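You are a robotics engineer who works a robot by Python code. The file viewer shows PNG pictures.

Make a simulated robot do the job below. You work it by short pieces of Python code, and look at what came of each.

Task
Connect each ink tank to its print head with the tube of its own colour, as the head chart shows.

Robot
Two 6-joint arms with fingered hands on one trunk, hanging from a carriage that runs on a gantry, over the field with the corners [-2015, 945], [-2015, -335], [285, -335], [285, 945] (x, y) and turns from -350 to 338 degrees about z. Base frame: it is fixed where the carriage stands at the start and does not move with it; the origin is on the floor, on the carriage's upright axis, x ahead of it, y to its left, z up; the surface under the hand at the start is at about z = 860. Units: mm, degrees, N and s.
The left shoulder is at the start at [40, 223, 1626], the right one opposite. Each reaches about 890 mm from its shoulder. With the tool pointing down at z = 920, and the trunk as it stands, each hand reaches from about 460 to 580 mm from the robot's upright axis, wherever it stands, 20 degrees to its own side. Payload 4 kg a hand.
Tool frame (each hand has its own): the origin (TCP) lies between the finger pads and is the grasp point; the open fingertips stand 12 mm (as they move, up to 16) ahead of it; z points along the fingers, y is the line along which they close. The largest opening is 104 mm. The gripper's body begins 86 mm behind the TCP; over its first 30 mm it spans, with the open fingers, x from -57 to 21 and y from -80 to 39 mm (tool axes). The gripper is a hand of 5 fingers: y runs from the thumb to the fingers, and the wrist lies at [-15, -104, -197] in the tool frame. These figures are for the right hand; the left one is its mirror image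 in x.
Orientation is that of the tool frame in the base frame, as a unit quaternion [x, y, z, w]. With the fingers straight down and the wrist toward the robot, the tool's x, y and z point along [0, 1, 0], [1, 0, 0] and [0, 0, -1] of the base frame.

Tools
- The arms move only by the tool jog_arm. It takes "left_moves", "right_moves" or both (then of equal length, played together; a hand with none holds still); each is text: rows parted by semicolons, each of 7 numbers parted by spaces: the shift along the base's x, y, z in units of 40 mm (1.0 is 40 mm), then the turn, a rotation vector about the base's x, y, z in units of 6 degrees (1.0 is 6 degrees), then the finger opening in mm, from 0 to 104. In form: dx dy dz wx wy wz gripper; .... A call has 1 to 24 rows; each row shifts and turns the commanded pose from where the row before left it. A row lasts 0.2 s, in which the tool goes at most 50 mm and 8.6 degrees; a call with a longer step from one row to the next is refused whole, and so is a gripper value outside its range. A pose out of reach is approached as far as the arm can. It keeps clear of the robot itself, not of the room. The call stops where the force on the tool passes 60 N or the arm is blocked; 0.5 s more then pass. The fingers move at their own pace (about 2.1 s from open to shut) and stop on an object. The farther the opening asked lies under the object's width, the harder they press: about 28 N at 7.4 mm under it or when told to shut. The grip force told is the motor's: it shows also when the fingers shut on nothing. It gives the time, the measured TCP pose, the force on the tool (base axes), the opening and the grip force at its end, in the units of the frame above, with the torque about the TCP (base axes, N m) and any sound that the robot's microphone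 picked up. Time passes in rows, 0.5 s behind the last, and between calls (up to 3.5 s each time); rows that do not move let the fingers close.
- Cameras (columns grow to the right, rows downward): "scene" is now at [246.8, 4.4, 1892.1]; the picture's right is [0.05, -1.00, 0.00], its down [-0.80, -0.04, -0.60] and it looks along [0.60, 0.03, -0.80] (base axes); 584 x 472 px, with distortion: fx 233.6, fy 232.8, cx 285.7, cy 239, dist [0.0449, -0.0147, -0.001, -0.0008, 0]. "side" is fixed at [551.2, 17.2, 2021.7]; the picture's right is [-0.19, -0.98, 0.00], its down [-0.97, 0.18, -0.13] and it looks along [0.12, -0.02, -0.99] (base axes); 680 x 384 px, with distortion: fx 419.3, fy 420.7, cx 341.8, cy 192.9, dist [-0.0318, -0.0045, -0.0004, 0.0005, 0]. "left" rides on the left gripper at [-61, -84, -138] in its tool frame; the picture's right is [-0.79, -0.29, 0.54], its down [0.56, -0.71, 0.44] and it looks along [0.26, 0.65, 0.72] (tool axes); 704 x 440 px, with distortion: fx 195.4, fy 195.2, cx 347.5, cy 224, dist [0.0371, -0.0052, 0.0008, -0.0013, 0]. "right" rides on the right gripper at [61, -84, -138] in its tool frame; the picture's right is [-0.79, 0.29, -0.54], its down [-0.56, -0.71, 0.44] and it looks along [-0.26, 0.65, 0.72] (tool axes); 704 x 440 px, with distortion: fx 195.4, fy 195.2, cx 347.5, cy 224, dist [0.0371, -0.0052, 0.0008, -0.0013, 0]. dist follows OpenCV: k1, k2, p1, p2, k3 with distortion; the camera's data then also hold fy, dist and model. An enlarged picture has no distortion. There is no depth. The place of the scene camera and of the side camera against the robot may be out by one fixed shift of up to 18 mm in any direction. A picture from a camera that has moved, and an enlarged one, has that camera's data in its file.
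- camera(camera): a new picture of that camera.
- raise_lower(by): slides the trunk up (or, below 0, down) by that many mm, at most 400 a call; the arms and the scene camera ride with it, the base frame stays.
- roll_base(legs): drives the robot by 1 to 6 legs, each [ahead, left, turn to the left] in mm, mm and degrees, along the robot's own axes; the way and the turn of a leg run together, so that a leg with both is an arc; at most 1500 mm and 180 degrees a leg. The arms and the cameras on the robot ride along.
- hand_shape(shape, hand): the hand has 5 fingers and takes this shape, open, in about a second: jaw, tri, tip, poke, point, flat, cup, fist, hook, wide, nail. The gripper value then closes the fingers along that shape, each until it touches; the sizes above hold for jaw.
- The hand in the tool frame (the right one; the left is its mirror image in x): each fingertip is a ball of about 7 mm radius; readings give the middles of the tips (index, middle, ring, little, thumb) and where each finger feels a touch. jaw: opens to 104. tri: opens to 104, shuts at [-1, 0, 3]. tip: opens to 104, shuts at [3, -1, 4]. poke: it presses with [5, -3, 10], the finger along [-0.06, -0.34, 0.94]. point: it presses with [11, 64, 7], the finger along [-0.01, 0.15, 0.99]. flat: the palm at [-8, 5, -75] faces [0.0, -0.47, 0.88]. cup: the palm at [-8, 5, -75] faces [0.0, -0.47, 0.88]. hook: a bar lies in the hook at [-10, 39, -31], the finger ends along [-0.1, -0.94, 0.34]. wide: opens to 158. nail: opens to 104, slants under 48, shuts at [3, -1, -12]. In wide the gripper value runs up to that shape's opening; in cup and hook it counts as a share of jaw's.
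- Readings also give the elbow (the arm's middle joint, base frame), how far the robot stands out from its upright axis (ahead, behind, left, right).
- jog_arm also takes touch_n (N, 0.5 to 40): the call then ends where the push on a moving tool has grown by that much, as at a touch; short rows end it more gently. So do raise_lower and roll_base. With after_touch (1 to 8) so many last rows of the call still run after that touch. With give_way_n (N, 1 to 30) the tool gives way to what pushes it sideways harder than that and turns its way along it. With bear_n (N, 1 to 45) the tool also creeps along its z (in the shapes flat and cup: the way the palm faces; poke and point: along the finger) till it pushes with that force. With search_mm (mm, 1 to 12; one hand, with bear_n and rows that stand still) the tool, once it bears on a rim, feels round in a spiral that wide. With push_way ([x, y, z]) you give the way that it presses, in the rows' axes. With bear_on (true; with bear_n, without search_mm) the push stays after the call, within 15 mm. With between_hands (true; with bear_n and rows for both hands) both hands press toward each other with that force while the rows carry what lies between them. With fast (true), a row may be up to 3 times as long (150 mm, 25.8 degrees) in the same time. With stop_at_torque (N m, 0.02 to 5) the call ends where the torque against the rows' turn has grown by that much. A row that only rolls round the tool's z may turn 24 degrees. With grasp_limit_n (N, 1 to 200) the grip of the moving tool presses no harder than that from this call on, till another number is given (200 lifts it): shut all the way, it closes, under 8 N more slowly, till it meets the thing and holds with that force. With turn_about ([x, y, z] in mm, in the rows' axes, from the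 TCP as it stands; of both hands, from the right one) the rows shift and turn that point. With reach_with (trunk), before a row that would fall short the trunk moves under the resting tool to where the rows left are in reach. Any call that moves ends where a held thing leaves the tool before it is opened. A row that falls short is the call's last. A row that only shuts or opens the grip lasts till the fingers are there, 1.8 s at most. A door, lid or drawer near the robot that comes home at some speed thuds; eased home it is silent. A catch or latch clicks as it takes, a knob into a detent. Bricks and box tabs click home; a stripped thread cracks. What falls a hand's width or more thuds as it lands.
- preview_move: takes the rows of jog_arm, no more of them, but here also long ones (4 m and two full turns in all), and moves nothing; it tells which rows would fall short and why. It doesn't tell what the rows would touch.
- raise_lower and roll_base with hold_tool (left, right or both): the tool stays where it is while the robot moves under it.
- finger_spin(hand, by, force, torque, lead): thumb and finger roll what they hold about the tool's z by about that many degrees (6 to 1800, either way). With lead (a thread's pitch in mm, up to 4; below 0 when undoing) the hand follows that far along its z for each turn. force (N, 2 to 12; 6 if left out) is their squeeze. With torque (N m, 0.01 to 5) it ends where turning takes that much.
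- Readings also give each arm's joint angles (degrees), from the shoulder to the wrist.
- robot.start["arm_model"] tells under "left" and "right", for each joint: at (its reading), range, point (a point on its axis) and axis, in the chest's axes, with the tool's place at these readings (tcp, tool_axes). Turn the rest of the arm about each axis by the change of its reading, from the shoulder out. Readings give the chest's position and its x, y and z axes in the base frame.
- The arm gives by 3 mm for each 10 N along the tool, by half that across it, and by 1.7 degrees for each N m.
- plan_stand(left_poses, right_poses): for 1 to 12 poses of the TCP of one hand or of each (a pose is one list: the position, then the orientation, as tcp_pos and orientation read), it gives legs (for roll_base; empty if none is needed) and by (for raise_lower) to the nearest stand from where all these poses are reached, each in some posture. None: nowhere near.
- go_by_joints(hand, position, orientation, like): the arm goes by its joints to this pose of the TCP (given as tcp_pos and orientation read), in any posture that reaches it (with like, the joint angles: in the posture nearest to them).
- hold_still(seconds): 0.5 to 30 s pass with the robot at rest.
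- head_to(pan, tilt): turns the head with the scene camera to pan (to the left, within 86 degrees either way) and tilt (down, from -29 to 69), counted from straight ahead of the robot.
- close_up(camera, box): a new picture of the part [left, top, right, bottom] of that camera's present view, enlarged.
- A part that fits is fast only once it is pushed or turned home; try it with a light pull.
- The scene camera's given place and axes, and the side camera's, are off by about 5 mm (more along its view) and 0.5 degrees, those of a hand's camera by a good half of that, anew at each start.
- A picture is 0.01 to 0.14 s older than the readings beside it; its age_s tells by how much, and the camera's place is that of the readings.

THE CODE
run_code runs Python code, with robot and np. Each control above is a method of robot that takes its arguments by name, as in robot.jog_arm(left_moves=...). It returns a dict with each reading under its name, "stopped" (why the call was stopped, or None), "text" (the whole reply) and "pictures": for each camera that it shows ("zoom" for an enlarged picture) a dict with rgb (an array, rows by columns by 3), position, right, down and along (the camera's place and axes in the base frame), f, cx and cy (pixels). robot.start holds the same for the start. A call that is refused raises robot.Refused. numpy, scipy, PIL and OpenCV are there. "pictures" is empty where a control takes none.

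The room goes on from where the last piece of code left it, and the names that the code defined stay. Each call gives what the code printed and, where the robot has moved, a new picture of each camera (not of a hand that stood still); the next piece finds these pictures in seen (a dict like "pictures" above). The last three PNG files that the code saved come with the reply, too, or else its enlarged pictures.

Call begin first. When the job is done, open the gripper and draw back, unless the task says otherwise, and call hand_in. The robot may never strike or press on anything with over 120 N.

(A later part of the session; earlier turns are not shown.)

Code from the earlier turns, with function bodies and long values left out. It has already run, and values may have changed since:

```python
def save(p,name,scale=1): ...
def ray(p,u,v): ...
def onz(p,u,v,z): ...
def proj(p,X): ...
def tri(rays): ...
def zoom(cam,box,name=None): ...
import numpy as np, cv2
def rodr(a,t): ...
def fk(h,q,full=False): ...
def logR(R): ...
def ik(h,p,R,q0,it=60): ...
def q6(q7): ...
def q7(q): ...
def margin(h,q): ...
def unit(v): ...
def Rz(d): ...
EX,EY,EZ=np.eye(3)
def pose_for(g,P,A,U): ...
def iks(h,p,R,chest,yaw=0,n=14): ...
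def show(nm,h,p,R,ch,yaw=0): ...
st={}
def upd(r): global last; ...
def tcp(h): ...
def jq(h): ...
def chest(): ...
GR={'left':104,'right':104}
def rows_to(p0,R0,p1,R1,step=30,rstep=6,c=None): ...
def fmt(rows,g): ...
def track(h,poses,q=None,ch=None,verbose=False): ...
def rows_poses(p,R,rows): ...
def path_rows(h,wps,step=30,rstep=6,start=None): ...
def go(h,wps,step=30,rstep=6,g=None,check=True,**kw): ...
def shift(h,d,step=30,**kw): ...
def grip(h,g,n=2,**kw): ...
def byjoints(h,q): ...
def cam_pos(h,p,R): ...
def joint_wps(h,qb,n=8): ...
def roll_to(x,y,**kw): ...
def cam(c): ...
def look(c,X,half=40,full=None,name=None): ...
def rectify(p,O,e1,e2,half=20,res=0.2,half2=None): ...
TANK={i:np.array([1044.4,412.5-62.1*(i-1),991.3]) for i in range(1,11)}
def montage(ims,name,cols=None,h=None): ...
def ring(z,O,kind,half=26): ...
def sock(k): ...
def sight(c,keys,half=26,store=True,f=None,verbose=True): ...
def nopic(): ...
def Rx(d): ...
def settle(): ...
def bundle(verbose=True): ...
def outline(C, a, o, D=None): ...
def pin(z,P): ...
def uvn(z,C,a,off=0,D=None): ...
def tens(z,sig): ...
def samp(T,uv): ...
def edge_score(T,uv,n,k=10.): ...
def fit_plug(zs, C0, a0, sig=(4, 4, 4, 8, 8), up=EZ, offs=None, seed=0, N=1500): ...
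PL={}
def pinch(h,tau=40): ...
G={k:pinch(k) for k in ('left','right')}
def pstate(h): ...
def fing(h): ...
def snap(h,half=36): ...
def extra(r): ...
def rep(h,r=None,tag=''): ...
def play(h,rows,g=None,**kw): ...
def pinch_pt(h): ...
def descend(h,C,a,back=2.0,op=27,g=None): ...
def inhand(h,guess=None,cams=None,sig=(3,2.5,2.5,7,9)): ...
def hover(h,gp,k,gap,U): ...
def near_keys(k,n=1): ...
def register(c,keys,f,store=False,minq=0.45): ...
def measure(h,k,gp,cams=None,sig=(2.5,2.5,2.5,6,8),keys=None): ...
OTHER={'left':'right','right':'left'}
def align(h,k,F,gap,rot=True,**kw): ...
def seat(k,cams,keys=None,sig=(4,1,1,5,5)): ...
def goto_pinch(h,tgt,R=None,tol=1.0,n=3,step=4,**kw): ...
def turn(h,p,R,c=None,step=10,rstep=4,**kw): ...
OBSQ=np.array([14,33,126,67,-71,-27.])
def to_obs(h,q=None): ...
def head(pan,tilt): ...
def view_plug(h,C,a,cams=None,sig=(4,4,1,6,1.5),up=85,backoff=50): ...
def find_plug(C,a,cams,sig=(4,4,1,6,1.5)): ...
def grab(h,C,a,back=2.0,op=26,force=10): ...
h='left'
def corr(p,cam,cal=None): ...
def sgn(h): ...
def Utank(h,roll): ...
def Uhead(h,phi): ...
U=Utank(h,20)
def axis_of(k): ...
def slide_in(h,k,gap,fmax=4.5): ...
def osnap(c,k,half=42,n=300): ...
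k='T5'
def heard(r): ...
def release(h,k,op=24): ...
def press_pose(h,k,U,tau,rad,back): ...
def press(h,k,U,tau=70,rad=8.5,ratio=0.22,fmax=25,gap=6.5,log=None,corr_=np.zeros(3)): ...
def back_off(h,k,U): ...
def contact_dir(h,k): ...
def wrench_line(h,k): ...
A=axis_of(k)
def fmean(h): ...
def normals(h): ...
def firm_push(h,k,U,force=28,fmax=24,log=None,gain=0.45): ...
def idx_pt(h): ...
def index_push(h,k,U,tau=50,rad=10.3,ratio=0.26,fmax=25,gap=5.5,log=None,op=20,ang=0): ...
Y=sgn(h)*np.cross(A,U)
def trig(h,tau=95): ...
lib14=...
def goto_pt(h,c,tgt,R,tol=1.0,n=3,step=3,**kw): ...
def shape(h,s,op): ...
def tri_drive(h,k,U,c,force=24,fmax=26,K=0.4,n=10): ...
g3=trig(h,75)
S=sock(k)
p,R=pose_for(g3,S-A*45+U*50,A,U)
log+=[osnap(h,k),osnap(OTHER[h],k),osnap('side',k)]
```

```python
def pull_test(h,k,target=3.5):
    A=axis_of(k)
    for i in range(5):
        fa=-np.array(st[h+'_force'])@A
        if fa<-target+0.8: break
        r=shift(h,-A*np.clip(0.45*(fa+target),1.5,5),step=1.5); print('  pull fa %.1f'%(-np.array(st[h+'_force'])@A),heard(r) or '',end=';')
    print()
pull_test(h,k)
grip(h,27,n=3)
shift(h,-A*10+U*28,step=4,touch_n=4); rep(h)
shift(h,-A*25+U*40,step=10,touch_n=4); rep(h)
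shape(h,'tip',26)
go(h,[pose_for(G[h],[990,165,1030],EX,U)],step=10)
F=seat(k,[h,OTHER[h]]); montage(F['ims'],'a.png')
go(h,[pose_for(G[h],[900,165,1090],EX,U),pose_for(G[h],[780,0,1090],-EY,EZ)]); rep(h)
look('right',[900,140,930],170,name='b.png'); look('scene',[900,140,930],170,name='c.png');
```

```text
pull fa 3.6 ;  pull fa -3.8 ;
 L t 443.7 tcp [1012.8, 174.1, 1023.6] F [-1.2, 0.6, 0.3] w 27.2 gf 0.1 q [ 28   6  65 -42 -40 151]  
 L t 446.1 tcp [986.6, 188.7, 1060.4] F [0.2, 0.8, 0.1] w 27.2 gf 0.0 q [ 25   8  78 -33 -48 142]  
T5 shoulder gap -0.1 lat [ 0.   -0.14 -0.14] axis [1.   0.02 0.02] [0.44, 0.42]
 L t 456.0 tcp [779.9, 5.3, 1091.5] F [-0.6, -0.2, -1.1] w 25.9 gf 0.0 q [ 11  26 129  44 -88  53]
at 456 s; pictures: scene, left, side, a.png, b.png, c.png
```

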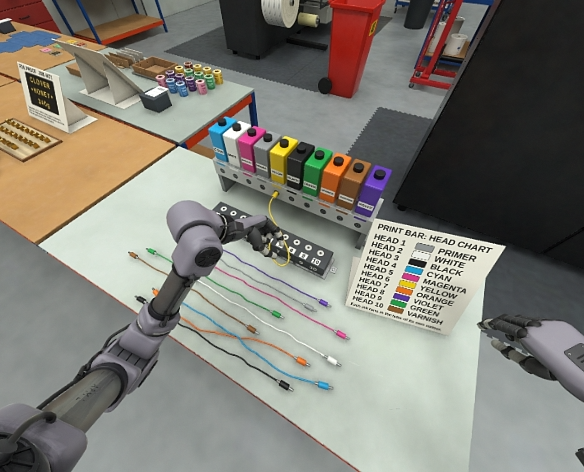

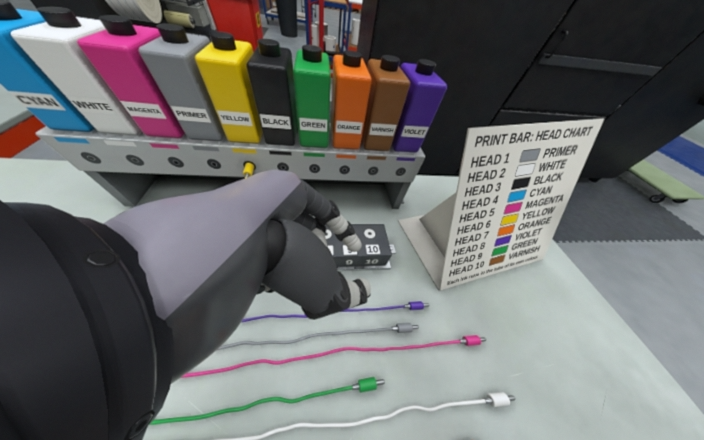

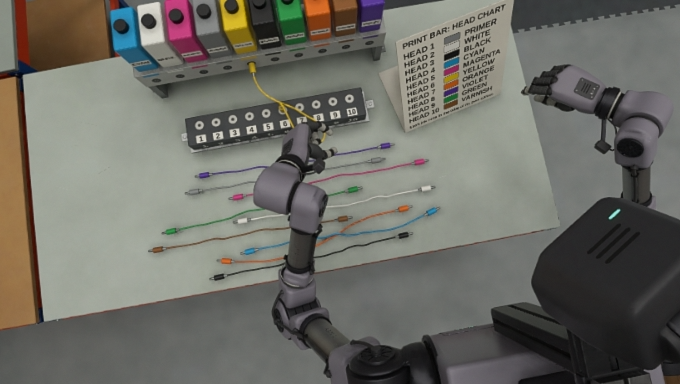

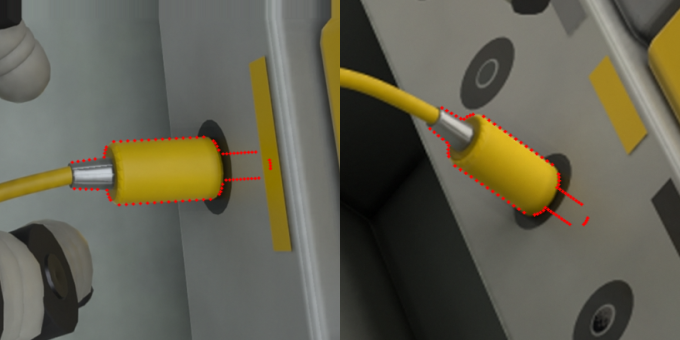

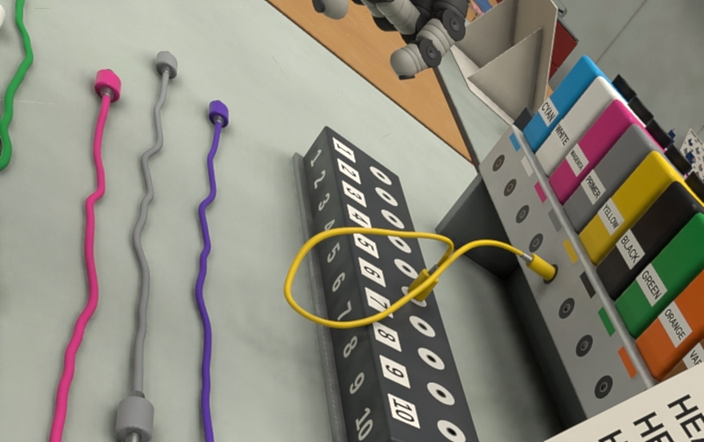

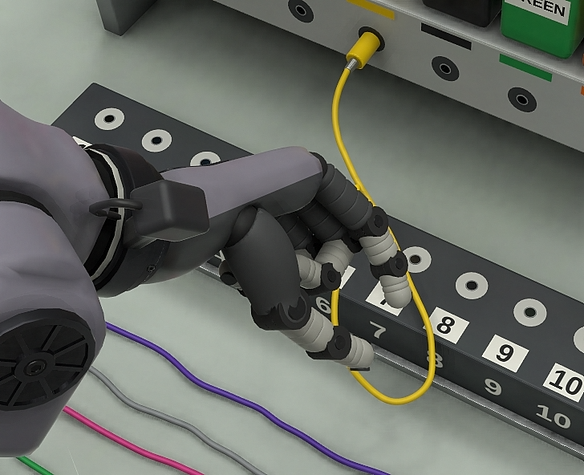

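```python
lib15=r'''
DONE=['H6','T5']
def seedq(R,h):
    # a start for IK on my wrist branch
    return [np.array([15,10,90,20,-60,j]) for j in (20,-80,120)]
def pose_cost(h,p,R,ch,yaw=0):
    best=(1e9,None); Rc=Rz(yaw)
    for q0 in seedq(R,h):
        q,e=ik(h,Rc.T@(p-ch),Rc.T@R,q0,it=30)
        if e>1 or q[4]>0: continue
        pen=lambda v,lo,hi,s:(max(0,lo-v,v-hi)/s)**2
        c=pen(q[1],2,32,5)+pen(q[2],45,122,8)+pen(q[4],-100,-35,8)+pen(q[5],-150,150,8)+pen(q[3],-110,110,15)+pen(q[0],-25,70,10)
        if c<best[0]: best=(c,q)
        if c<1e8: break
    return best
def stand_for(h,poses,xs=(280,230,180,130),verbose=True):
    cp,_=chest(); ym=np.mean([p[1] for p,R in poses]); res=[]
    cands=[(cp[0],cp[1])]+[(x,float(np.clip(ym+sgn(h)*o,-330,940))) for x in xs for o in (150,220,290,360,430,500)]
    for i,(x,y) in enumerate(cands):
        cs=[pose_cost(h,p,R,np.array([x,y,cp[2]])) for p,R in poses]; c=sum(a for a,b in cs)+(0 if i==0 else 0.7+(280-x)/200+abs(y-cp[1])/1500)
        res.append((c,x,y,[None if b is None else b.round().astype(int).tolist() for a,b in cs]))
        if i==0 and c<0.5: break
    b=min(res,key=lambda t:t[0])
    if verbose: print('stand',round(b[0],1),round(b[1]),round(b[2]),b[3])
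    assert b[0]<30
    return b[1],b[2]
def ready_pose(h):
    cp,_=chest(); return pose_for(G[h],[cp[0]+510,cp[1]-sgn(h)*230,1085],sgn(h)*EY,EZ)
def to_q(h,p,R,q0=None):
    cp,cR=chest(); q,e=ik(h,cR.T@(p-cp),cR.T@R,np.array([12,20,125,40,-85,45.]) if q0 is None else q0); assert e<1; return q
def to_ready(h): to_obs(h,to_q(h,*ready_pose(h)))
def switch(h):
    o=OTHER[h]
    if np.abs(jq(o)-OBSQ).max()>6: to_obs(o)
    head(-sgn(h)*32,55)
def move_stand(x,y):
    cp,_=chest()
    if np.hypot(cp[0]-x,cp[1]-y)>15: roll_to(x,y)
def grab(h,C,a,back=2.0,op=26,force=10):
    descend(h,C,a,back=back,op=op); ims=[snap(h)]
    r=grip(h,0,n=3,grasp_limit_n=force); grip(h,0,n=3)
    shift(h,[0,0,20],step=5); fing(h); ims.append(snap(h))
    return ims
def fetch(h,key,C=None,a=None,extra_poses=(),cams=None,sig=(4,4,1,6,1.5),minscore=0.17,stop=False):
    if C is None: C,a=PL[key]
    C=np.array([C[0],C[1],867.5]); switch(h); a=unit(a*np.array([1,1,0]))
    x,y=stand_for(h,[pose_for(G[h],C,a,EZ),pose_for(G[h],C-50*a+[0,0,85],a,EZ)]+list(extra_poses))
    if np.abs(jq(h)-OBSQ).max()<6: to_ready(h)
    move_stand(x,y); GR[h]=26
    go(h,[pose_for(G[h],C-50*a+[0,0,170],a,EZ)],step=40,rstep=8)
    F=view_plug(h,C,a,cams=cams,sig=sig); ims=F['ims']
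    if stop or F['score'][0]<minscore or abs(F['C'][2]-867.5)>3.5:
        montage(ims,'a.png'); print('STOPPED after view'); return F,None,ims
    ims=ims+grab(h,F['C'],F['a'])
    shift(h,-25*unit(F['a']*[1,1,0])+[0,0,55],step=15); F2=inhand(h); ims+=F2['ims']
    montage(ims,'a.png',3,h=240)
    return F,F2['g'],ims
def carry_head(h,k,gp,phi=170):
    U=Uhead(h,phi); S=sock(k); P=pinch_pt(h); p,R=tcp(h)
    poses=[hover(h,gp,k,14,U),pose_for(trig(h,75),S+[0,0,25],-EZ,Uhead(h,min(phi,155))),pose_for(gp,[850,S[1],1050],-EZ,U)]
    shift(h,[0,0,1030-P[2]],step=15)
    x,y=stand_for(h,poses,xs=(280,)); move_stand(x,y)
    go(h,[pose_for(gp,[850,S[1],1050],-EZ,U),hover(h,gp,k,85,U),hover(h,gp,k,45,U)],step=15,rstep=4)
    r=go(h,[hover(h,gp,k,14,U)],step=5,touch_n=3); rep(h,tag='hover'); fing(h)
    return U
def keys_for(k):
    i=int(k[1:]); c=sorted(range(1,11),key=lambda j:abs(j-i)); return [f'{k[0]}{j}' for j in c if f'{k[0]}{j}' not in DONE or j==i][:3]
def near_keys(k,n=1): return keys_for(k)
'''
exec(lib15)
h='left'; k='H8'
F,gp,ims=fetch(h,'violetR')
if gp is not None:
    U=carry_head(h,k,gp); F=measure(h,k,gp); montage(ims+F['ims'],'a.png',4,h=240)
```

```text
stand 0.8 280 -330 [[4, 5, 99, 32, -64, 22], [5, 17, 110, 40, -72, 33]]
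rolled [280.0, -325.5, 1348.8] [281.9, -323.7, -0.7] None []
plug [ 798.61 -150.35  866.25] dir -90.1 pitch 0.2 score [0.57, 0.61] off [0.06 1.04]
down L t 464.8 tcp [797.9, -141.4, 870.3] F [-0.8, 0.0, 1.3] w 26.0 gf 0.0 q [  3   5 100  30 -63  25] touch row 11 
  pinch-C [-0.65  1.85  3.76]
  w 26.0 gf 0.0 idx [-7.3, 18.3, 4.2] thumb [-0.2, -21.9, 4.2] touch [[-3.3, 21.1, 12.5], [6.9, -23.6, 11.0]] []
  w 8.7 gf 4.6 idx [-5.8, 10.8, 4.0] thumb [0.2, -13.1, 3.6] touch [[-4.0, 5.4, 5.0], [-1.4, -8.4, 4.8]] []
inhand dC(a,lat,u) [ 4.31  1.39 -5.92] yaw,pitch [-1.97  2.58] score [0.54, 0.52] off [-1.43  0.15]
stand 0.7 280 -270 [[15, 18, 93, 58, -49, -95], [37, 11, 72, 39, -82, -71], [3, 29, 121, 52, -53, -71]]
rolled [280.9, -271.5, 1349.8] [279.7, -271.8, -0.8] None []
hover L t 485.1 tcp [927.6, 20.3, 965.7] F [0.1, 0.2, 0.6] w 6.7 gf 4.7 q [ 14  18  94  58 -49 -94]  
  w 6.7 gf 4.7 idx [-6.0, 8.9, 3.7] thumb [-0.5, -14.0, 4.0] touch [[-3.9, 4.8, 5.5], [-1.0, -8.4, 4.6]] []
[('left', [0.4, 1.0, 0.3], ['H8', 'H7', 'H9']), ('right', [-0.3, -0.6, -1.6], ['H8', 'H7', 'H9'])]
meas lat [-4.32  0.52  0.  ] gap 14.7 axis [-0.1  -0.06 -0.99] ang 6.5 score [0.38, 0.35] | inhand [ 4.83  0.09 -3.  ] [0.48 8.66]
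at 485 s; pictures: scene, right, left, side, a.png
```

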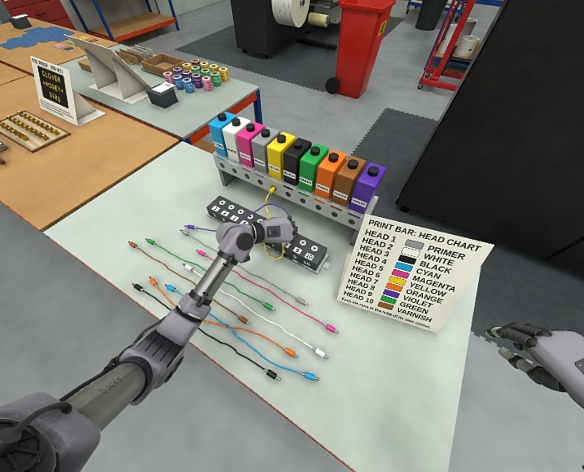

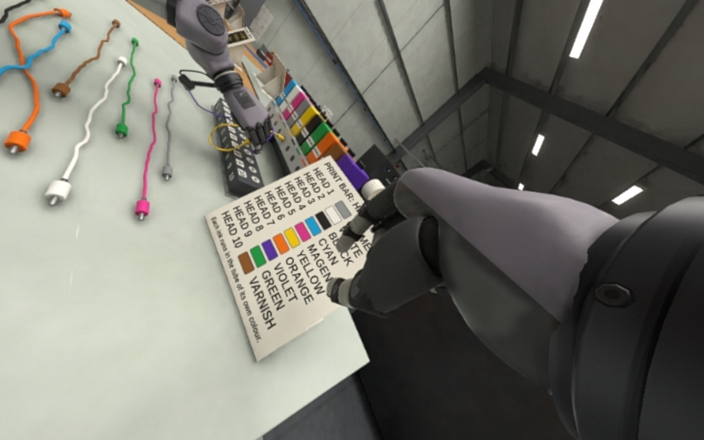

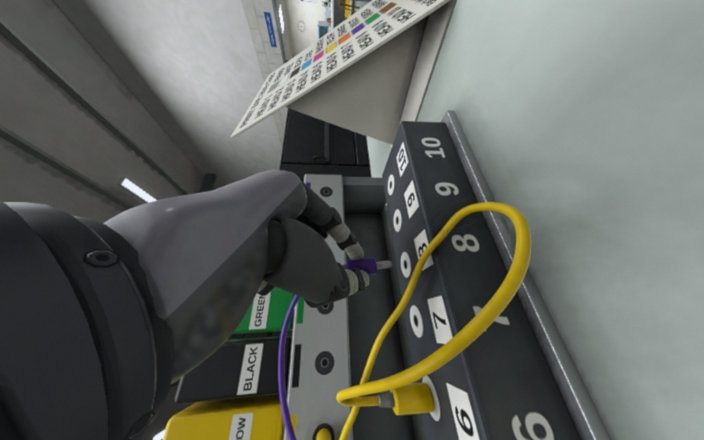

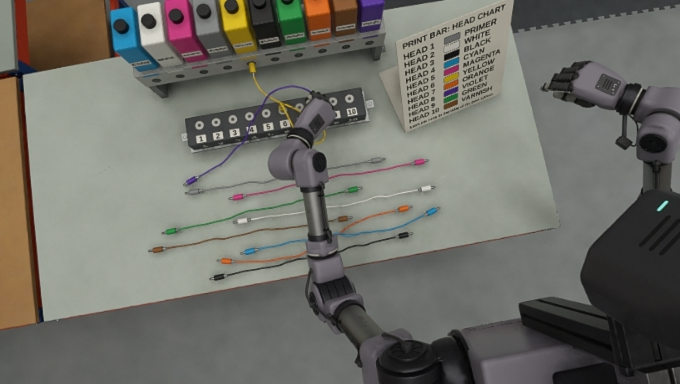

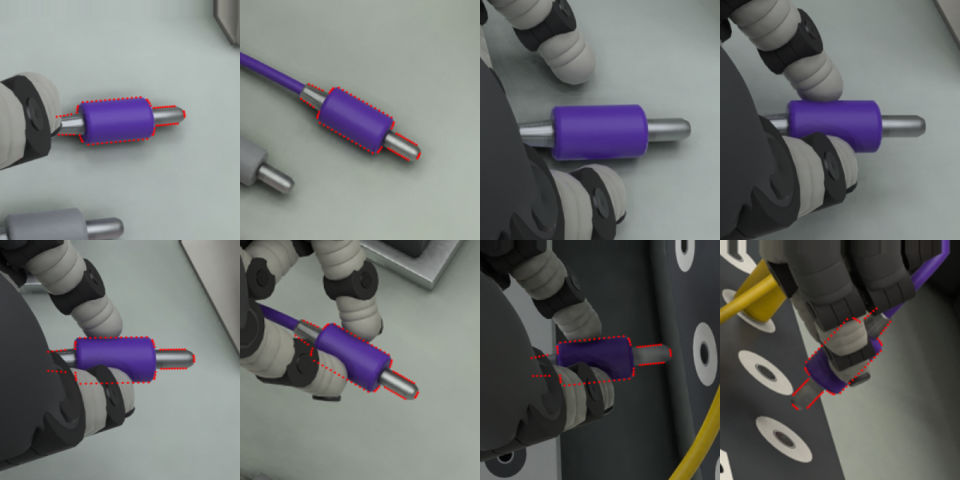

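```python
lib16=r'''
def stage1(h,k,F):
    for i in range(3):
        align(h,k,F,4 if i==0 else 3); F=measure(h,k,F['g'],sig=(2,2,2,4,5))
        if np.linalg.norm(F['lat'])<1.1 and F['ang']<3.5: break
    ims=list(F['ims'])
    if np.linalg.norm(F['lat'])>1.5 or min(F['score'])<0.12: montage(ims,'a.png'); raise RuntimeError('not aligned')
    if k[0]=='T': print('  cam x',cam_pos(h,*tcp(h))[0]+F['gap']+10); assert cam_pos(h,*tcp(h))[0]+F['gap']+10<1026
    A=axis_of(k); p0=tcp(h)[0]; slide_in(h,k,F['gap'],fmax=5.5); depth=(tcp(h)[0]-p0)@A-F['gap']
    ims+=[osnap(h,k),osnap(OTHER[h],k)]; montage(ims,'a.png',4,h=240)
    return depth,ims
def let_go(h,k):
    A=axis_of(k); grip(h,25,n=3); shift(h,-A*14,step=3)
def stage2(h,k,U,tau=75,out=None,force=24):
    A=axis_of(k); S=sock(k); g3=trig(h,tau); U=unit(U-A*(A@U))
    out=(-A*62+U*4 if k[0]=='H' else -A*45+U*50) if out is None else out
    p,R=pose_for(g3,S+out,A,U)
    if k[0]=='T': shift(h,U*22,step=5)
    turn(h,p,R,step=7)
    shape(h,'tri',27)
    mid=S-A*45 if k[0]=='H' else S-A*24.5+U*30
    r=go(h,[pose_for(g3,mid,A,U)],step=5,touch_n=3.5)
    if r['stopped']: rep(h,tag='blocked'); return False,[osnap(h,k),osnap(OTHER[h],k)]
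    e,s=goto_pt(h,g3[0],S-A*24.5,R,touch_n=3.5); print('  at grip',e,st[h+'_force'],s and 'touch')
    ims=[osnap(h,k),osnap(OTHER[h],k)]
    if np.linalg.norm(e)>3.5: return False,ims
    ok=tri_drive(h,k,U,g3[0],force=force)
    if ok: pull_test(h,k); DONE.append(k)
    return ok,ims
def leave(h,k,U):
    A=axis_of(k); U=unit(U-A*(A@U)); grip(h,27,n=3)
    if k[0]=='H':
        shift(h,-A*30,step=4,touch_n=4); F=seat(k,[h,OTHER[h]]); r=shift(h,-A*70,step=10,touch_n=4)
    else:
        shift(h,-A*10+U*28,step=4,touch_n=4); F=seat(k,[h,OTHER[h]]); r=shift(h,-A*35+U*45,step=10,touch_n=4)
    rep(h,tag='left')
    if not r['stopped']: shape(h,'tip',26)
    return F
def finish(h,k,F,U,U2=None,tau=None,out=None):
    depth,ims=stage1(h,k,F)
    if depth<6: raise RuntimeError('too shallow')
    let_go(h,k); Fs=seat(k,[h,OTHER[h]]); ims+=Fs['ims']; montage(ims,'a.png',4,h=240)
    d=-(Fs['C']+13*Fs['a']-sock(k))@axis_of(k)
    if not 3<d<9.5 or max(Fs['score'])<0.15: raise RuntimeError('not resting in socket')
    U2=U if U2 is None else U2
    ok,i2=stage2(h,k,U2,tau or (75 if k[0]=='H' else 67),out); ims+=i2; montage(ims,'a.png',4,h=240)
    if not ok: raise RuntimeError('no snap')
    Fs=leave(h,k,U2); ims+=Fs['ims']; montage(ims,'a.png',5,h=200)
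'''
exec(lib16)
finish(h,k,F,U,U2=Uhead(h,160))
```

```text
[('left', [0.7, 0.3, 0.4], ['H8', 'H7', 'H9']), ('right', [-0.2, -0.7, -1.6], ['H8', 'H7', 'H9'])]
meas lat [-1.44  0.09  0.  ] gap 4.1 axis [ 0.01  0.   -1.  ] ang 0.6 score [0.35, 0.32] | inhand [ 3.47 -0.63 -3.26] [0.64 8.07]
[('left', [0.8, 0.9, 0.1], ['H8', 'H7', 'H9']), ('right', [-0.2, -0.6, -1.5], ['H8', 'H7', 'H9'])]
meas lat [ 0.51 -0.53  0.  ] gap 3.8 axis [ 0.   -0.01 -1.  ] ang 0.6 score [0.37, 0.33] | inhand [ 4.55  0.5  -3.54] [1.05 8.2 ]
in L t 490.2 tcp [928.0, 16.9, 947.8] F [-0.6, -0.4, 1.3] w 6.4 gf 5.0 q [  12   17   92   60  -43 -103]  
in L t 491.3 tcp [928.5, 19.0, 944.7] F [-0.5, 0.1, 3.3] w 8.3 gf 10.0 q [  12   17   92   60  -43 -104]  
in L t 492.3 tcp [927.7, 17.5, 941.4] F [0.3, -1.3, 3.1] w 9.2 gf 10.5 q [  12   17   91   61  -42 -105]  
in L t 493.6 tcp [927.8, 17.7, 941.4] F [-0.6, 0.2, 2.6] w 9.2 gf 9.8 q [  12   17   91   61  -42 -105] touch row 3  
  travel [ -0.2  -0.3 -13. ] depth~9.2
  w 9.2 gf 9.8 idx [-6.3, 8.3, 3.5] thumb [0.1, -11.2, 3.0] touch [[-4.6, 5.7, 5.7], [-1.4, -6.7, 3.8]] []
H8 shoulder gap 7.1 lat [ 0.62 -0.06  0.  ] axis [-0.05  0.   -1.  ] [0.46, 0.26]
  at grip [1.3  0.94 0.7 ] [-0.1, 0.8, 0.7] None
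  soft fa -1.0 fu 0.2 ft -0.2 | back 24.0 u 0.3 t -0.6 | Mu -2 Mt 15 | th [-0.4, -11.6, 3.1] touch xx--x gf 10  
  firm fa 1.3 fu 1.3 ft -1.5 | back 24.2 u 0.4 t -0.9 | Mu -28 Mt 23 | th [-0.5, -10.6, 2.1] touch xx--x gf 24  
  push fa 7.3 fu 3.2 ft -1.1 | back 22.6 u -1.0 t -0.3 | Mu -21 Mt -36 | th [-0.5, -10.6, 2.1] touch xx--x gf 24  
  push fa 14.0 fu 6.7 ft 0.4 | back 22.5 u -2.0 t -0.9 | Mu 30 Mt -122 | th [-0.5, -10.6, 2.1] touch xx--x gf 24  
  push fa 14.2 fu 5.4 ft 2.9 | back 20.8 u -0.3 t -0.7 | Mu 92 Mt -96 | th [-0.5, -10.6, 2.1] touch xx--x gf 24  
  push fa 10.4 fu -0.0 ft -1.4 | back 16.5 u -0.1 t -0.1 | Mu 23 Mt 26 | th [-0.5, -10.6, 2.1] touch xx--x gf 24 ['heard: snap'] 
  pull fa 1.1 ;  pull fa 0.6 ;  pull fa 0.3 ;  pull fa 1.0 ;  pull fa -3.6 ;
H8 shoulder gap -0.1 lat [-0.13 -0.3   0.  ] axis [ 0.02  0.01 -1.  ] [0.45, 0.41]
left L t 524.9 tcp [926.2, 19.9, 1040.6] F [-0.2, 0.3, 0.0] w 28.1 gf 0.0 q [ 41  14  82  44 -96 -66]
at 528 s; pictures: scene, left, side, a.png
```

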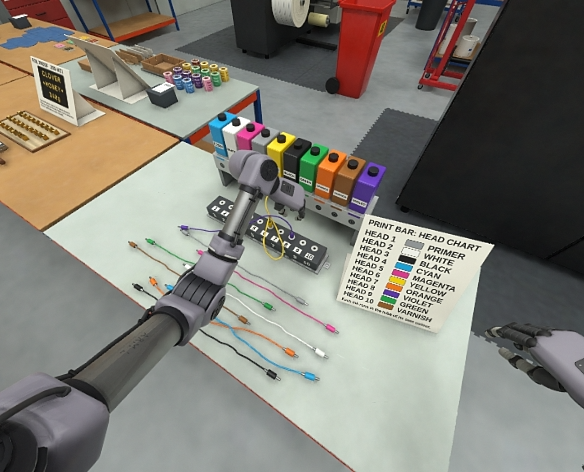

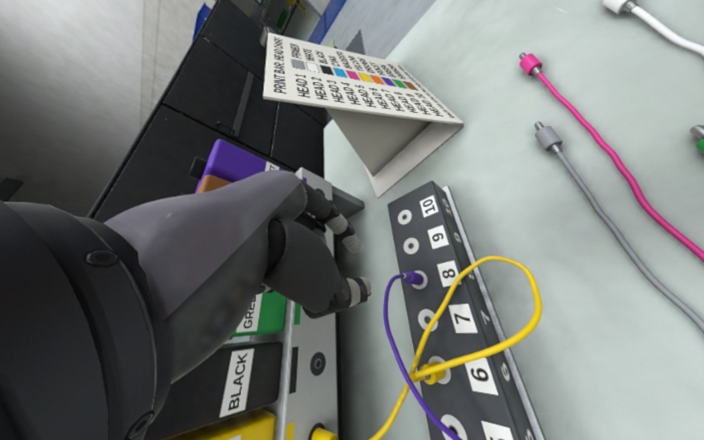

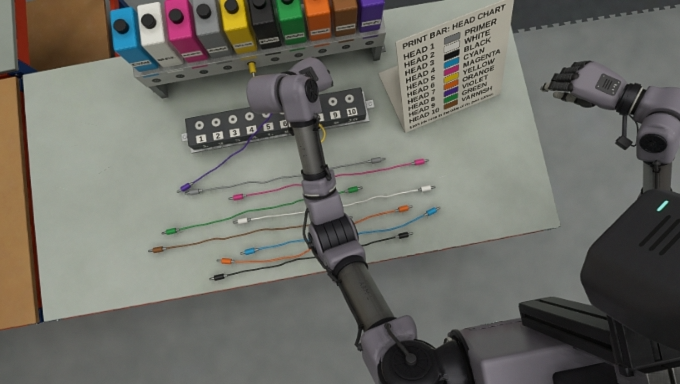

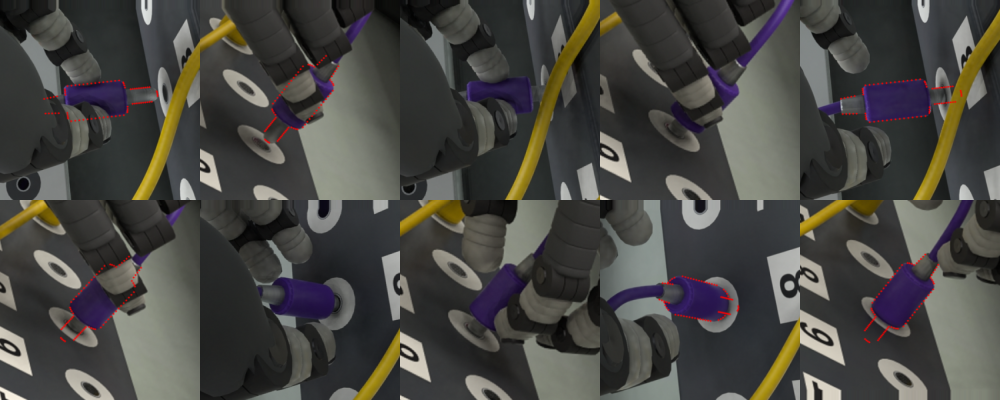

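```python
def clear_out(h):
    P=pinch_pt(h); p,R=tcp(h)
    go(h,[(p+[-70,0,max(0,1100-P[2])],R)],step=25,touch_n=None) if False else shift(h,[-70,0,max(0,1100-P[2])],step=25)
    to_ready(h)
clear_out(h)
z=look('side',[790,400,867],90,name='a.png')
```

```text
obs L t 533.1 tcp [791.5, -33.0, 1084.8] F [-0.7, 0.0, 0.1] w 26.8 gf 0.0 q [ 12  26 126  44 -86  51]
at 533 s; pictures: scene, left, side, a.png
```

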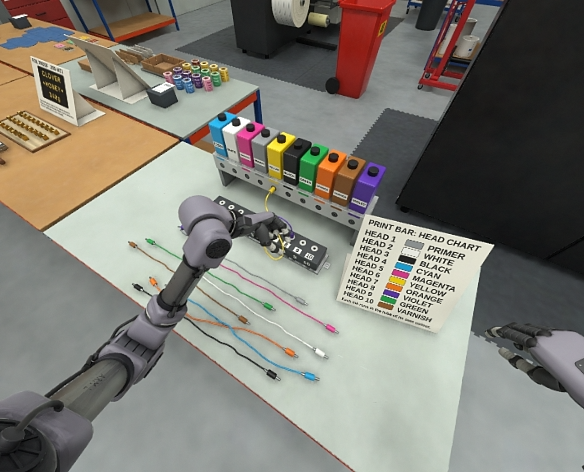

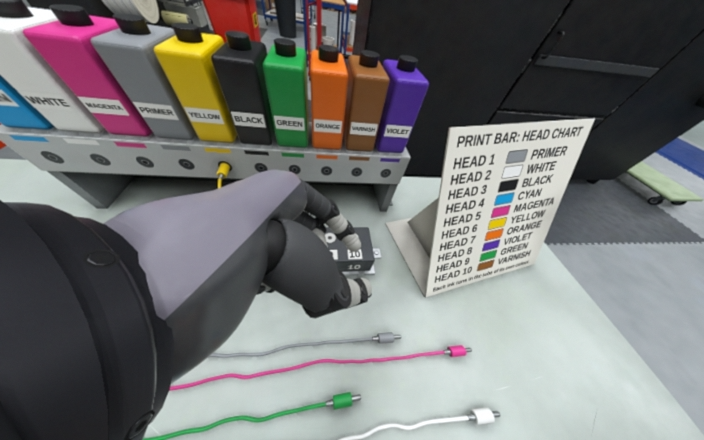

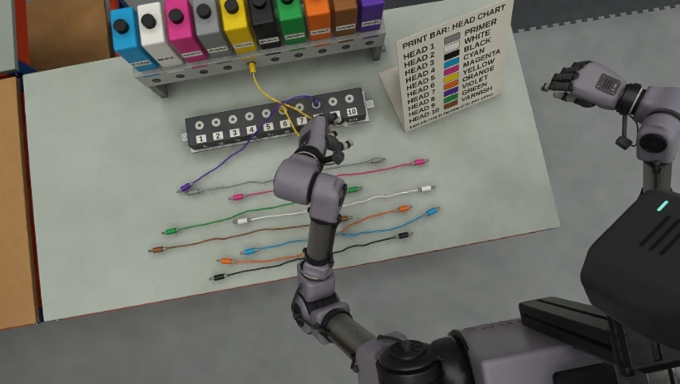

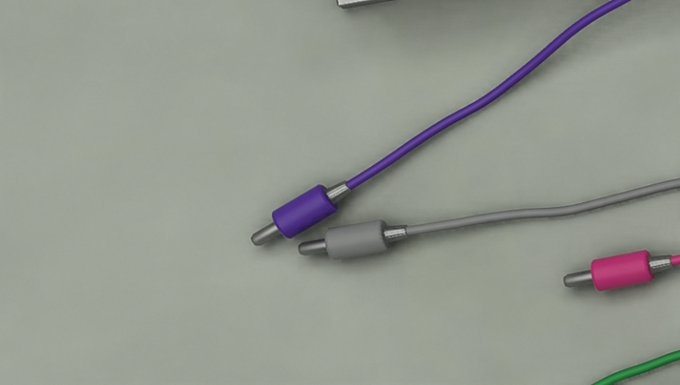

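```python
def set_down(h,op=24):
    r=shift(h,[0,0,-max(4,pinch_pt(h)[2]-866)],step=2.5,touch_n=2); rep(h,tag='set'); grip(h,op,n=3); shift(h,[0,0,15],step=4); shift(h,[0,0,60],step=15)
C,a=PL['greyR']
F=view_plug(h,np.array([C[0],C[1],867.5]),a); ims=F['ims']
ims+=grab(h,F['C'],F['a'])
shift(h,[0,-55,-8],step=6); set_down(h)
to_ready(h)
montage(ims,'a.png',4,h=200)
z=look('side',[790,400,867],90,name='b.png')
```

```text
plug [ 761.24 -118.82  866.99] dir -90.5 pitch 0.5 score [0.4, 0.44] off [-1.16 -1.33]
down L t 538.6 tcp [761.0, -111.1, 870.0] F [-0.2, 0.9, 2.1] w 23.6 gf 0.2 q [ -3   1 107  27 -64  24] touch row 10 
  pinch-C [-0.27  0.63  2.72]
  w 23.6 gf 0.2 idx [-7.0, 18.3, 4.8] thumb [0.2, -20.6, 3.3] touch [[-3.6, 21.0, 11.9], [3.9, -22.6, 11.9]] []
  w 9.3 gf 4.2 idx [-5.4, 9.0, 3.8] thumb [-1.8, -14.2, 2.2] touch [[-3.4, 3.6, 5.1], [-1.3, -8.0, 4.1]] []
set L t 546.6 tcp [761.7, -166.2, 872.7] F [0.3, -0.2, 0.7] w 9.3 gf 6.1 q [ -2 -10 107  18 -65  21] touch row 7  
!! L t 550.1 tcp [761.8, -165.7, 908.3] F [0.0, 0.6, 0.8] w 25.4 gf 0.1 q [ -2 -12 112  16 -72  23]  ["left hand out of reach, approached as far as the arm can: row 2 (row 2: the arm would meet the robot's body; short by 9.0 mm and 0.0 degrees)"]
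obs L t 552.2 tcp [788.9, -34.6, 1084.3] F [-1.0, 0.4, -0.5] w 25.4 gf 0.1 q [ 11  25 127  44 -87  51]
at 552 s; pictures: scene, left, side, a.png, b.png
```

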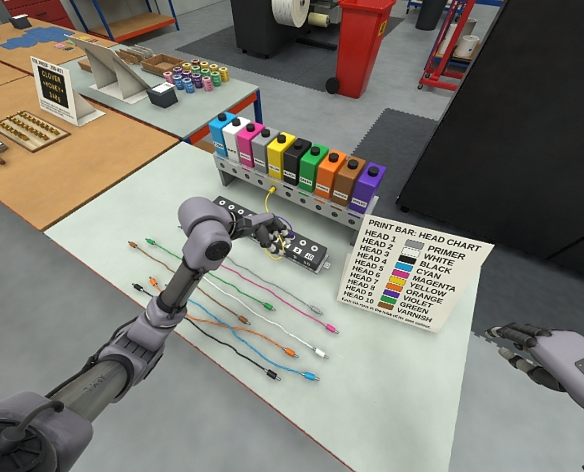

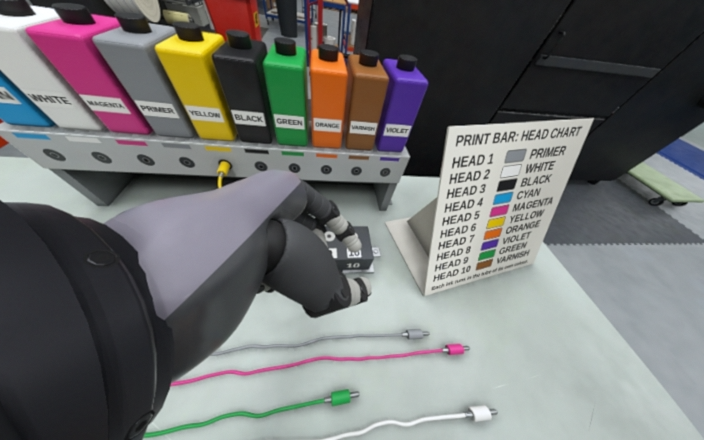

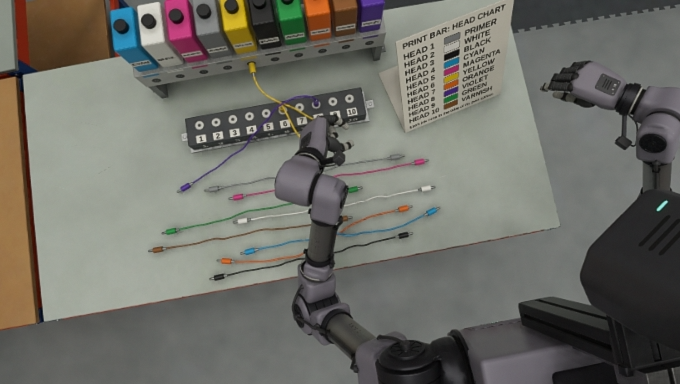

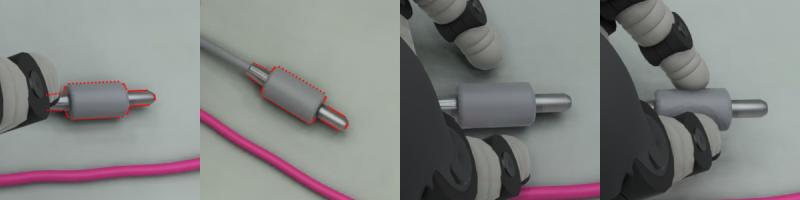

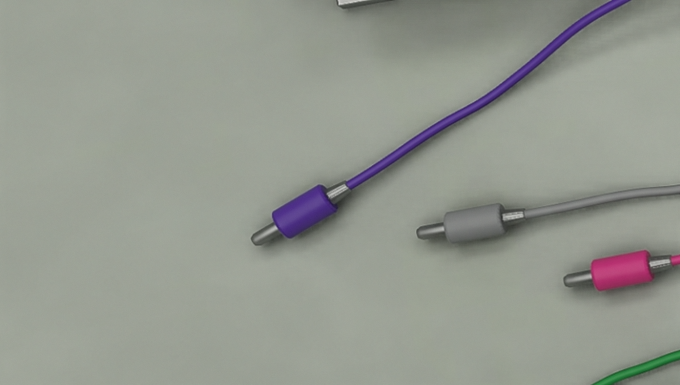

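```python
def px_plug(z,t,b,zc=867.5):
    T=onz(z,*t,zc);Bk=onz(z,*b,zc); a=unit(T-Bk); return (T+Bk)/2-2*a,a
PL['violetL']=px_plug(z,(252,241),(348,187)); PL['greyL']=px_plug(z,(417,233),(524,214)); print(PL['violetL'],PL['greyL'])
HANDPTS=np.array([[7,20,4],[8,35,-10],[10,48,-30],[15,48,-65],[-10,48,-68],[-30,45,-68],[-55,35,-65],[-55,25,-40],[0,39,-90],[-45,30,-95],[0,10,-130],[0,-25,4],[0,-50,-20],[15,-68,-70],[-57,-40,-100],[76,-84,-138],[61,-99,-138],[61,-70,-138],[61,-84,-123],[61,-84,-155]],float)
FL=np.array([828,-213,860.]);FR=np.array([888,-507,860.]);TL=np.array([973,-182,1123.])
def chart_clear(h,p,R,q=None,ch=None):
    P=p+(HANDPTS*[sgn(h),1,1])@R.T; rad=np.zeros(len(P))
    if q is not None:
        pts=fk(h,q,True)[2]; w=pts[4]+ch; ax=fk(h,q,True)[3]; w2=w+ax[4]*((pts[3]+ch-w)@ax[4]); P=np.r_[P,[w,w2,(w+pts[5]+ch)/2]]; rad=np.r_[rad,55,55,45]
    e1=FR-FL;e2=TL-FL; s=np.clip((P-FL)@e1/(e1@e1),0,1); t=np.clip((P-FL)@e2/(e2@e2),0,1)
    d=np.linalg.norm(P-(FL+np.outer(s,e1)+np.outer(t,e2)),axis=1)-rad; return round(d.min()),int(d.argmin())
S=TANK[10]; hh='right'
for off in (330,400,470,540):
  ch=np.array([280,S[1]+off,1348])
  for roll in (-20,-10,0):
    out=[]
    for g,P in ((G[hh],S-[67,0,0]),(G[hh],S-[20,0,0]),(trig(hh,67),S-[24,0,0]),(trig(hh,67),S+[-45,40,50])):
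        p,R=pose_for(g,P,EX,Utank(hh,roll)); q,e=ik(hh,p-ch,R,[40,5,55,-45,-60,135]); out.append(f'{q.round().astype(int).tolist()} e{e:.0f} c{chart_clear(hh,p,R,q,ch)}')
    print(off,roll,*out)
h='right'; k='T10'
F,gp,ims=fetch(h,'violetL')
```

```text
(array([782.38, 417.44, 867.5 ]), array([-0.34,  0.94,  0.  ])) (array([763.17, 340.65, 867.5 ]), array([0., 1., 0.]))
330 -20 [36, -8, 50, -71, -69, 132] e0 c(19, 3) [48, -7, 27, -73, -66, 143] e0 c(33, 5) [32, 0, 42, -100, -43, 168] e0 c(25, 9) [27, -6, 59, -93, -45, 151] e0 c(46, 5)
330 -10 [36, -7, 56, -59, -71, 127] e0 c(9, 3) [47, -6, 36, -60, -66, 135] e0 c(26, 8) [31, -1, 47, -87, -41, 162] e0 c(19, 8) [27, -7, 63, -80, -46, 146] e0 c(43, 4)
330 0 [37, -6, 61, -46, -74, 123] e0 c(3, 3) [47, -5, 42, -47, -68, 130] e0 c(20, 8) [31, -2, 52, -72, -41, 156] e0 c(17, 8) [27, -8, 67, -68, -47, 142] e0 c(36, 3)
400 -20 [36, -1, 51, -64, -66, 129] e0 c(19, 3) [48, 0, 29, -69, -61, 140] e0 c(33, 5) [32, 7, 41, -97, -38, 171] e0 c(25, 9) [26, 1, 60, -85, -42, 150] e0 c(46, 5)
400 -10 [36, 0, 56, -51, -68, 124] e0 c(9, 3) [47, 0, 36, -55, -62, 132] e0 c(26, 8) [31, 6, 46, -82, -36, 163] e0 c(19, 8) [27, 0, 64, -72, -43, 144] e0 c(43, 4)
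400 0 [37, 2, 61, -39, -72, 120] e0 c(3, 3) [48, 2, 41, -41, -65, 126] e0 c(20, 8) [31, 5, 51, -66, -36, 154] e0 c(17, 8) [27, 0, 68, -58, -45, 139] e0 c(36, 3)
470 -20 [37, 6, 49, -59, -61, 128] e0 c(19, 3) [50, 6, 25, -66, -55, 140] e0 c(33, 5) [34, 14, 36, -99, -33, 172] e19 c(25, 9) [27, 9, 58, -80, -38, 152] e0 c(46, 5)
470 -10 [37, 7, 54, -45, -64, 122] e0 c(9, 3) [49, 7, 31, -51, -57, 130] e0 c(26, 8) [33, 13, 41, -81, -31, 167] e0 c(19, 8) [27, 8, 62, -65, -39, 144] e0 c(43, 4)
470 0 [38, 9, 57, -32, -68, 118] e0 c(3, 3) [50, 8, 35, -36, -59, 123] e0 c(20, 8) [33, 12, 46, -62, -31, 155] e0 c(17, 8) [28, 8, 66, -50, -42, 137] e0 c(36, 3)
540 -20 [39, 13, 43, -54, -55, 128] e0 c(19, 3) [57, 12, 8, -70, -46, 148] e0 c(33, 5) [38, 21, 27, -107, -28, 172] e65 c(25, 9) [29, 16, 53, -78, -32, 156] e0 c(46, 5)
540 -10 [40, 14, 47, -39, -58, 121] e0 c(9, 3) [56, 13, 17, -51, -47, 133] e0 c(26, 8) [38, 20, 30, -89, -24, 172] e27 c(19, 8) [29, 16, 57, -60, -34, 146] e0 c(43, 4)
540 0 [41, 16, 50, -26, -62, 115] e0 c(3, 3) [57, 14, 20, -35, -49, 124] e0 c(20, 8) [37, 19, 35, -65, -23, 163] e0 c(17, 8) [30, 15, 61, -43, -37, 137] e0 c(36, 3)
obs L t 555.8 tcp [803.6, -48.8, 1122.2] F [0.4, -0.4, 0.4] w 25.4 gf 0.1 q [ 14  32 126  67 -72 -26]  
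stand 1.3 280 609 [[9, 12, 94, 49, -73, 6], [13, 22, 100, 57, -79, 15]]
obs R t 561.2 tcp [790.8, -505.2, 1085.5] F [-0.4, -0.1, -0.1] w 23.2 gf 0.1 q [ 14  22 125  42 -90  49]  
rolled [279.0, 597.3, 1348.1] [279.5, 595.6, -0.4] None []
plug [782.05 417.89 867.12] dir 111.1 pitch 0.1 score [0.55, 0.55] off [ 0.35 -0.66]
down R t 572.8 tcp [786.7, 410.8, 869.7] F [-0.2, -0.2, 0.7] w 24.9 gf 0.1 q [ 10  10  92  48 -74   5] touch row 10 
  pinch-C [ 2.14 -0.46  2.31]
  w 24.9 gf 0.1 idx [7.2, 19.9, 4.4] thumb [0.0, -21.0, 3.1] touch [None, [-5.5, -23.6, 11.5]] []
  w 5.8 gf 4.4 idx [6.1, 9.9, 3.1] thumb [0.2, -13.4, 3.0] touch [[3.8, 5.8, 6.0], [0.2, -6.5, 4.3]] []
inhand dC(a,lat,u) [ 2.66  0.08 -3.77] yaw,pitch [2.78 1.33] score [0.5, 0.52] off [ 0.29 -1.07]
at 578 s; pictures: scene, right, left, side, a.png
```

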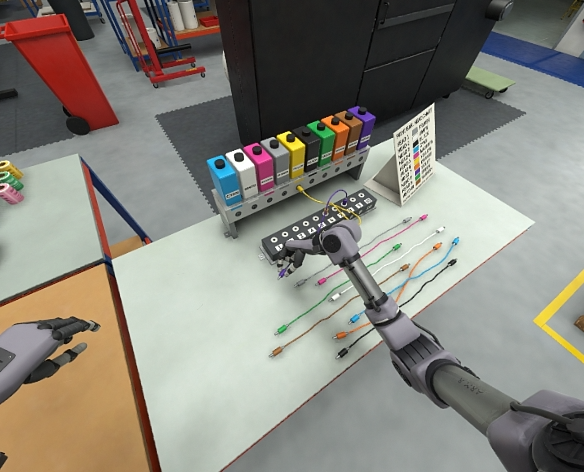

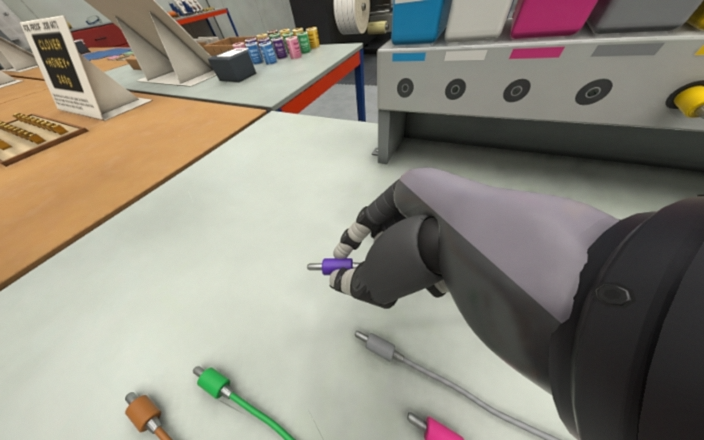

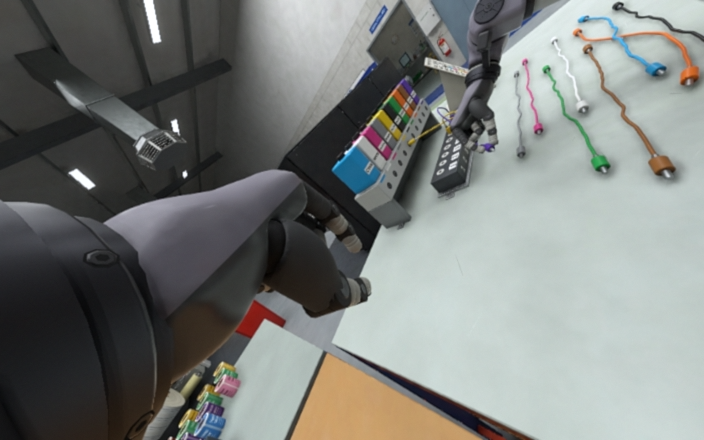

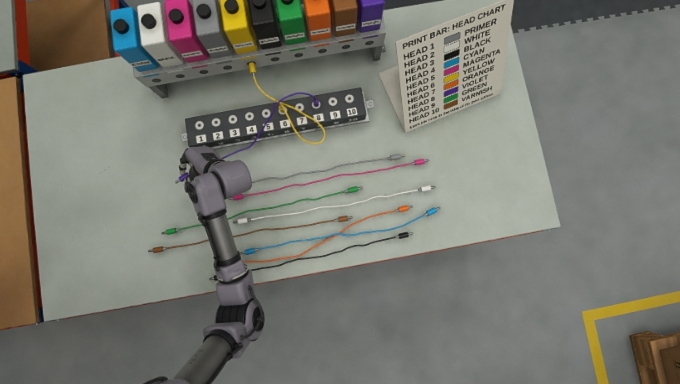

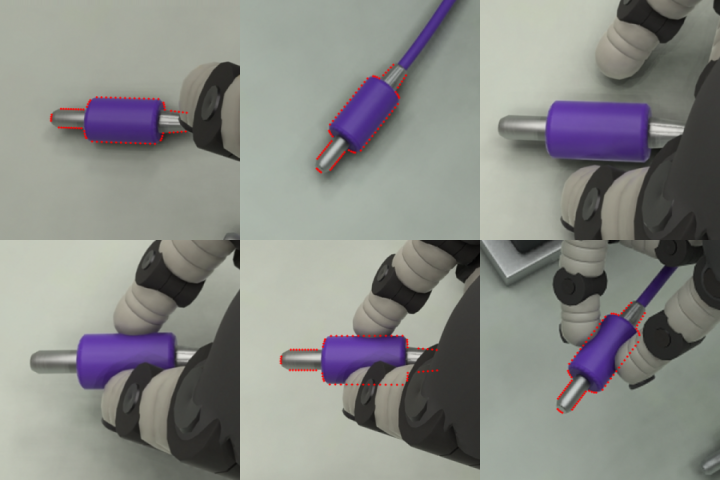

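```python
def carry_tank(h,k,gp,anchor,roll=10,off=380,side=0,via_y=None):
    S=sock(k); U=Utank(h,roll); P=pinch_pt(h); An=sock(anchor)+[0,0,45]
    def chk(P):
        d=np.linalg.norm(P-An); assert d<455,d
    p,R=tcp(h); cp,_=chest()
    tow=unit((An-P)*[1,1,0])
    shift(h,tow*45*[0.3,1,0]+[0,0,1040-P[2]],step=15); P=pinch_pt(h)
    y=float(np.clip(S[1]-(-sgn(h))*off,-330,940)); dy=y-cp[1]
    # carry the plug to the robot's usual working side first, then roll
    P1=np.array([780,cp[1]-sgn(h)*260,1060.]); P2=P1+[280-cp[0],dy,0]
    if np.linalg.norm(P1-An)<440 and np.linalg.norm(P2-An)<440:
        go(h,[pose_for(gp,P1,sgn(h)*EY,EZ)],step=15,rstep=4); move_stand(280,y)
    else:
        print('rolling with the tool held',P1,P2); roll_to(280,y,hold_tool=h)
    chk(pinch_pt(h)); fing(h)
    sv=np.array([0,side,0.])
    go(h,[pose_for(gp,[850,S[1]+side*1.5,1070],Rz(sgn(h)*25)@EX,Utank(h,roll/2)),pose_for(gp,S+[-110,0,65]+sv,EX,U),pose_for(gp,S+[-62,0,12]+sv*0.6,EX,U)],step=15,rstep=4)
    r=go(h,[hover(h,gp,k,14,U)],step=5,touch_n=3); rep(h,tag='hover'); fing(h)
    return U
U=carry_tank(h,k,gp,'H8',roll=-15,off=365,side=50)
F=measure(h,k,gp); montage(F['ims'],'a.png'); print(chart_clear(h,*tcp(h),jq(h),chest()[0]))
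```

```text
rolled [280.9, 217.5, 1348.0] [280.4, 220.0, -0.4] None []
  w 6.1 gf 4.7 idx [6.1, 9.9, 3.1] thumb [0.2, -13.4, 3.0] touch [[4.0, 6.4, 5.0], [0.5, -7.0, 5.2]] []
!! R t 589.0 tcp [832.0, -69.1, 1072.7] F [0.1, 0.3, 0.5] w 7.0 gf 4.4 q [ 14 -11 116 -31 -80  71]  ["right hand out of reach, approached as far as the arm can: row 15 (row 15: the arm would meet the robot's body; short by 3.0 mm and 3.0 degrees)"]
hover R t 598.2 tcp [995.8, -140.6, 993.2] F [-0.7, -0.3, 0.1] w 6.5 gf 4.3 q [ 43  -5  41 -64 -69 134]  
  w 6.5 gf 4.3 idx [6.1, 9.9, 3.1] thumb [0.2, -11.5, 3.0] touch [[3.8, 5.9, 5.5], [0.0, -7.2, 4.4]] []
[('right', [-2.3, 1.3, -1.8], ['T10', 'T9']), ('left', [2.0, 1.4, -0.5], ['T10', 'T9', 'T8'])]
meas lat [ 0.    2.02 -1.85] gap 14.7 axis [1.   0.   0.02] ang 1.3 score [0.48, 0.16] | inhand [ 5.08 -1.64 -4.54] [2.17 2.5 ]
(23, 4)
at 598 s; pictures: scene, right, left, side, a.png
```

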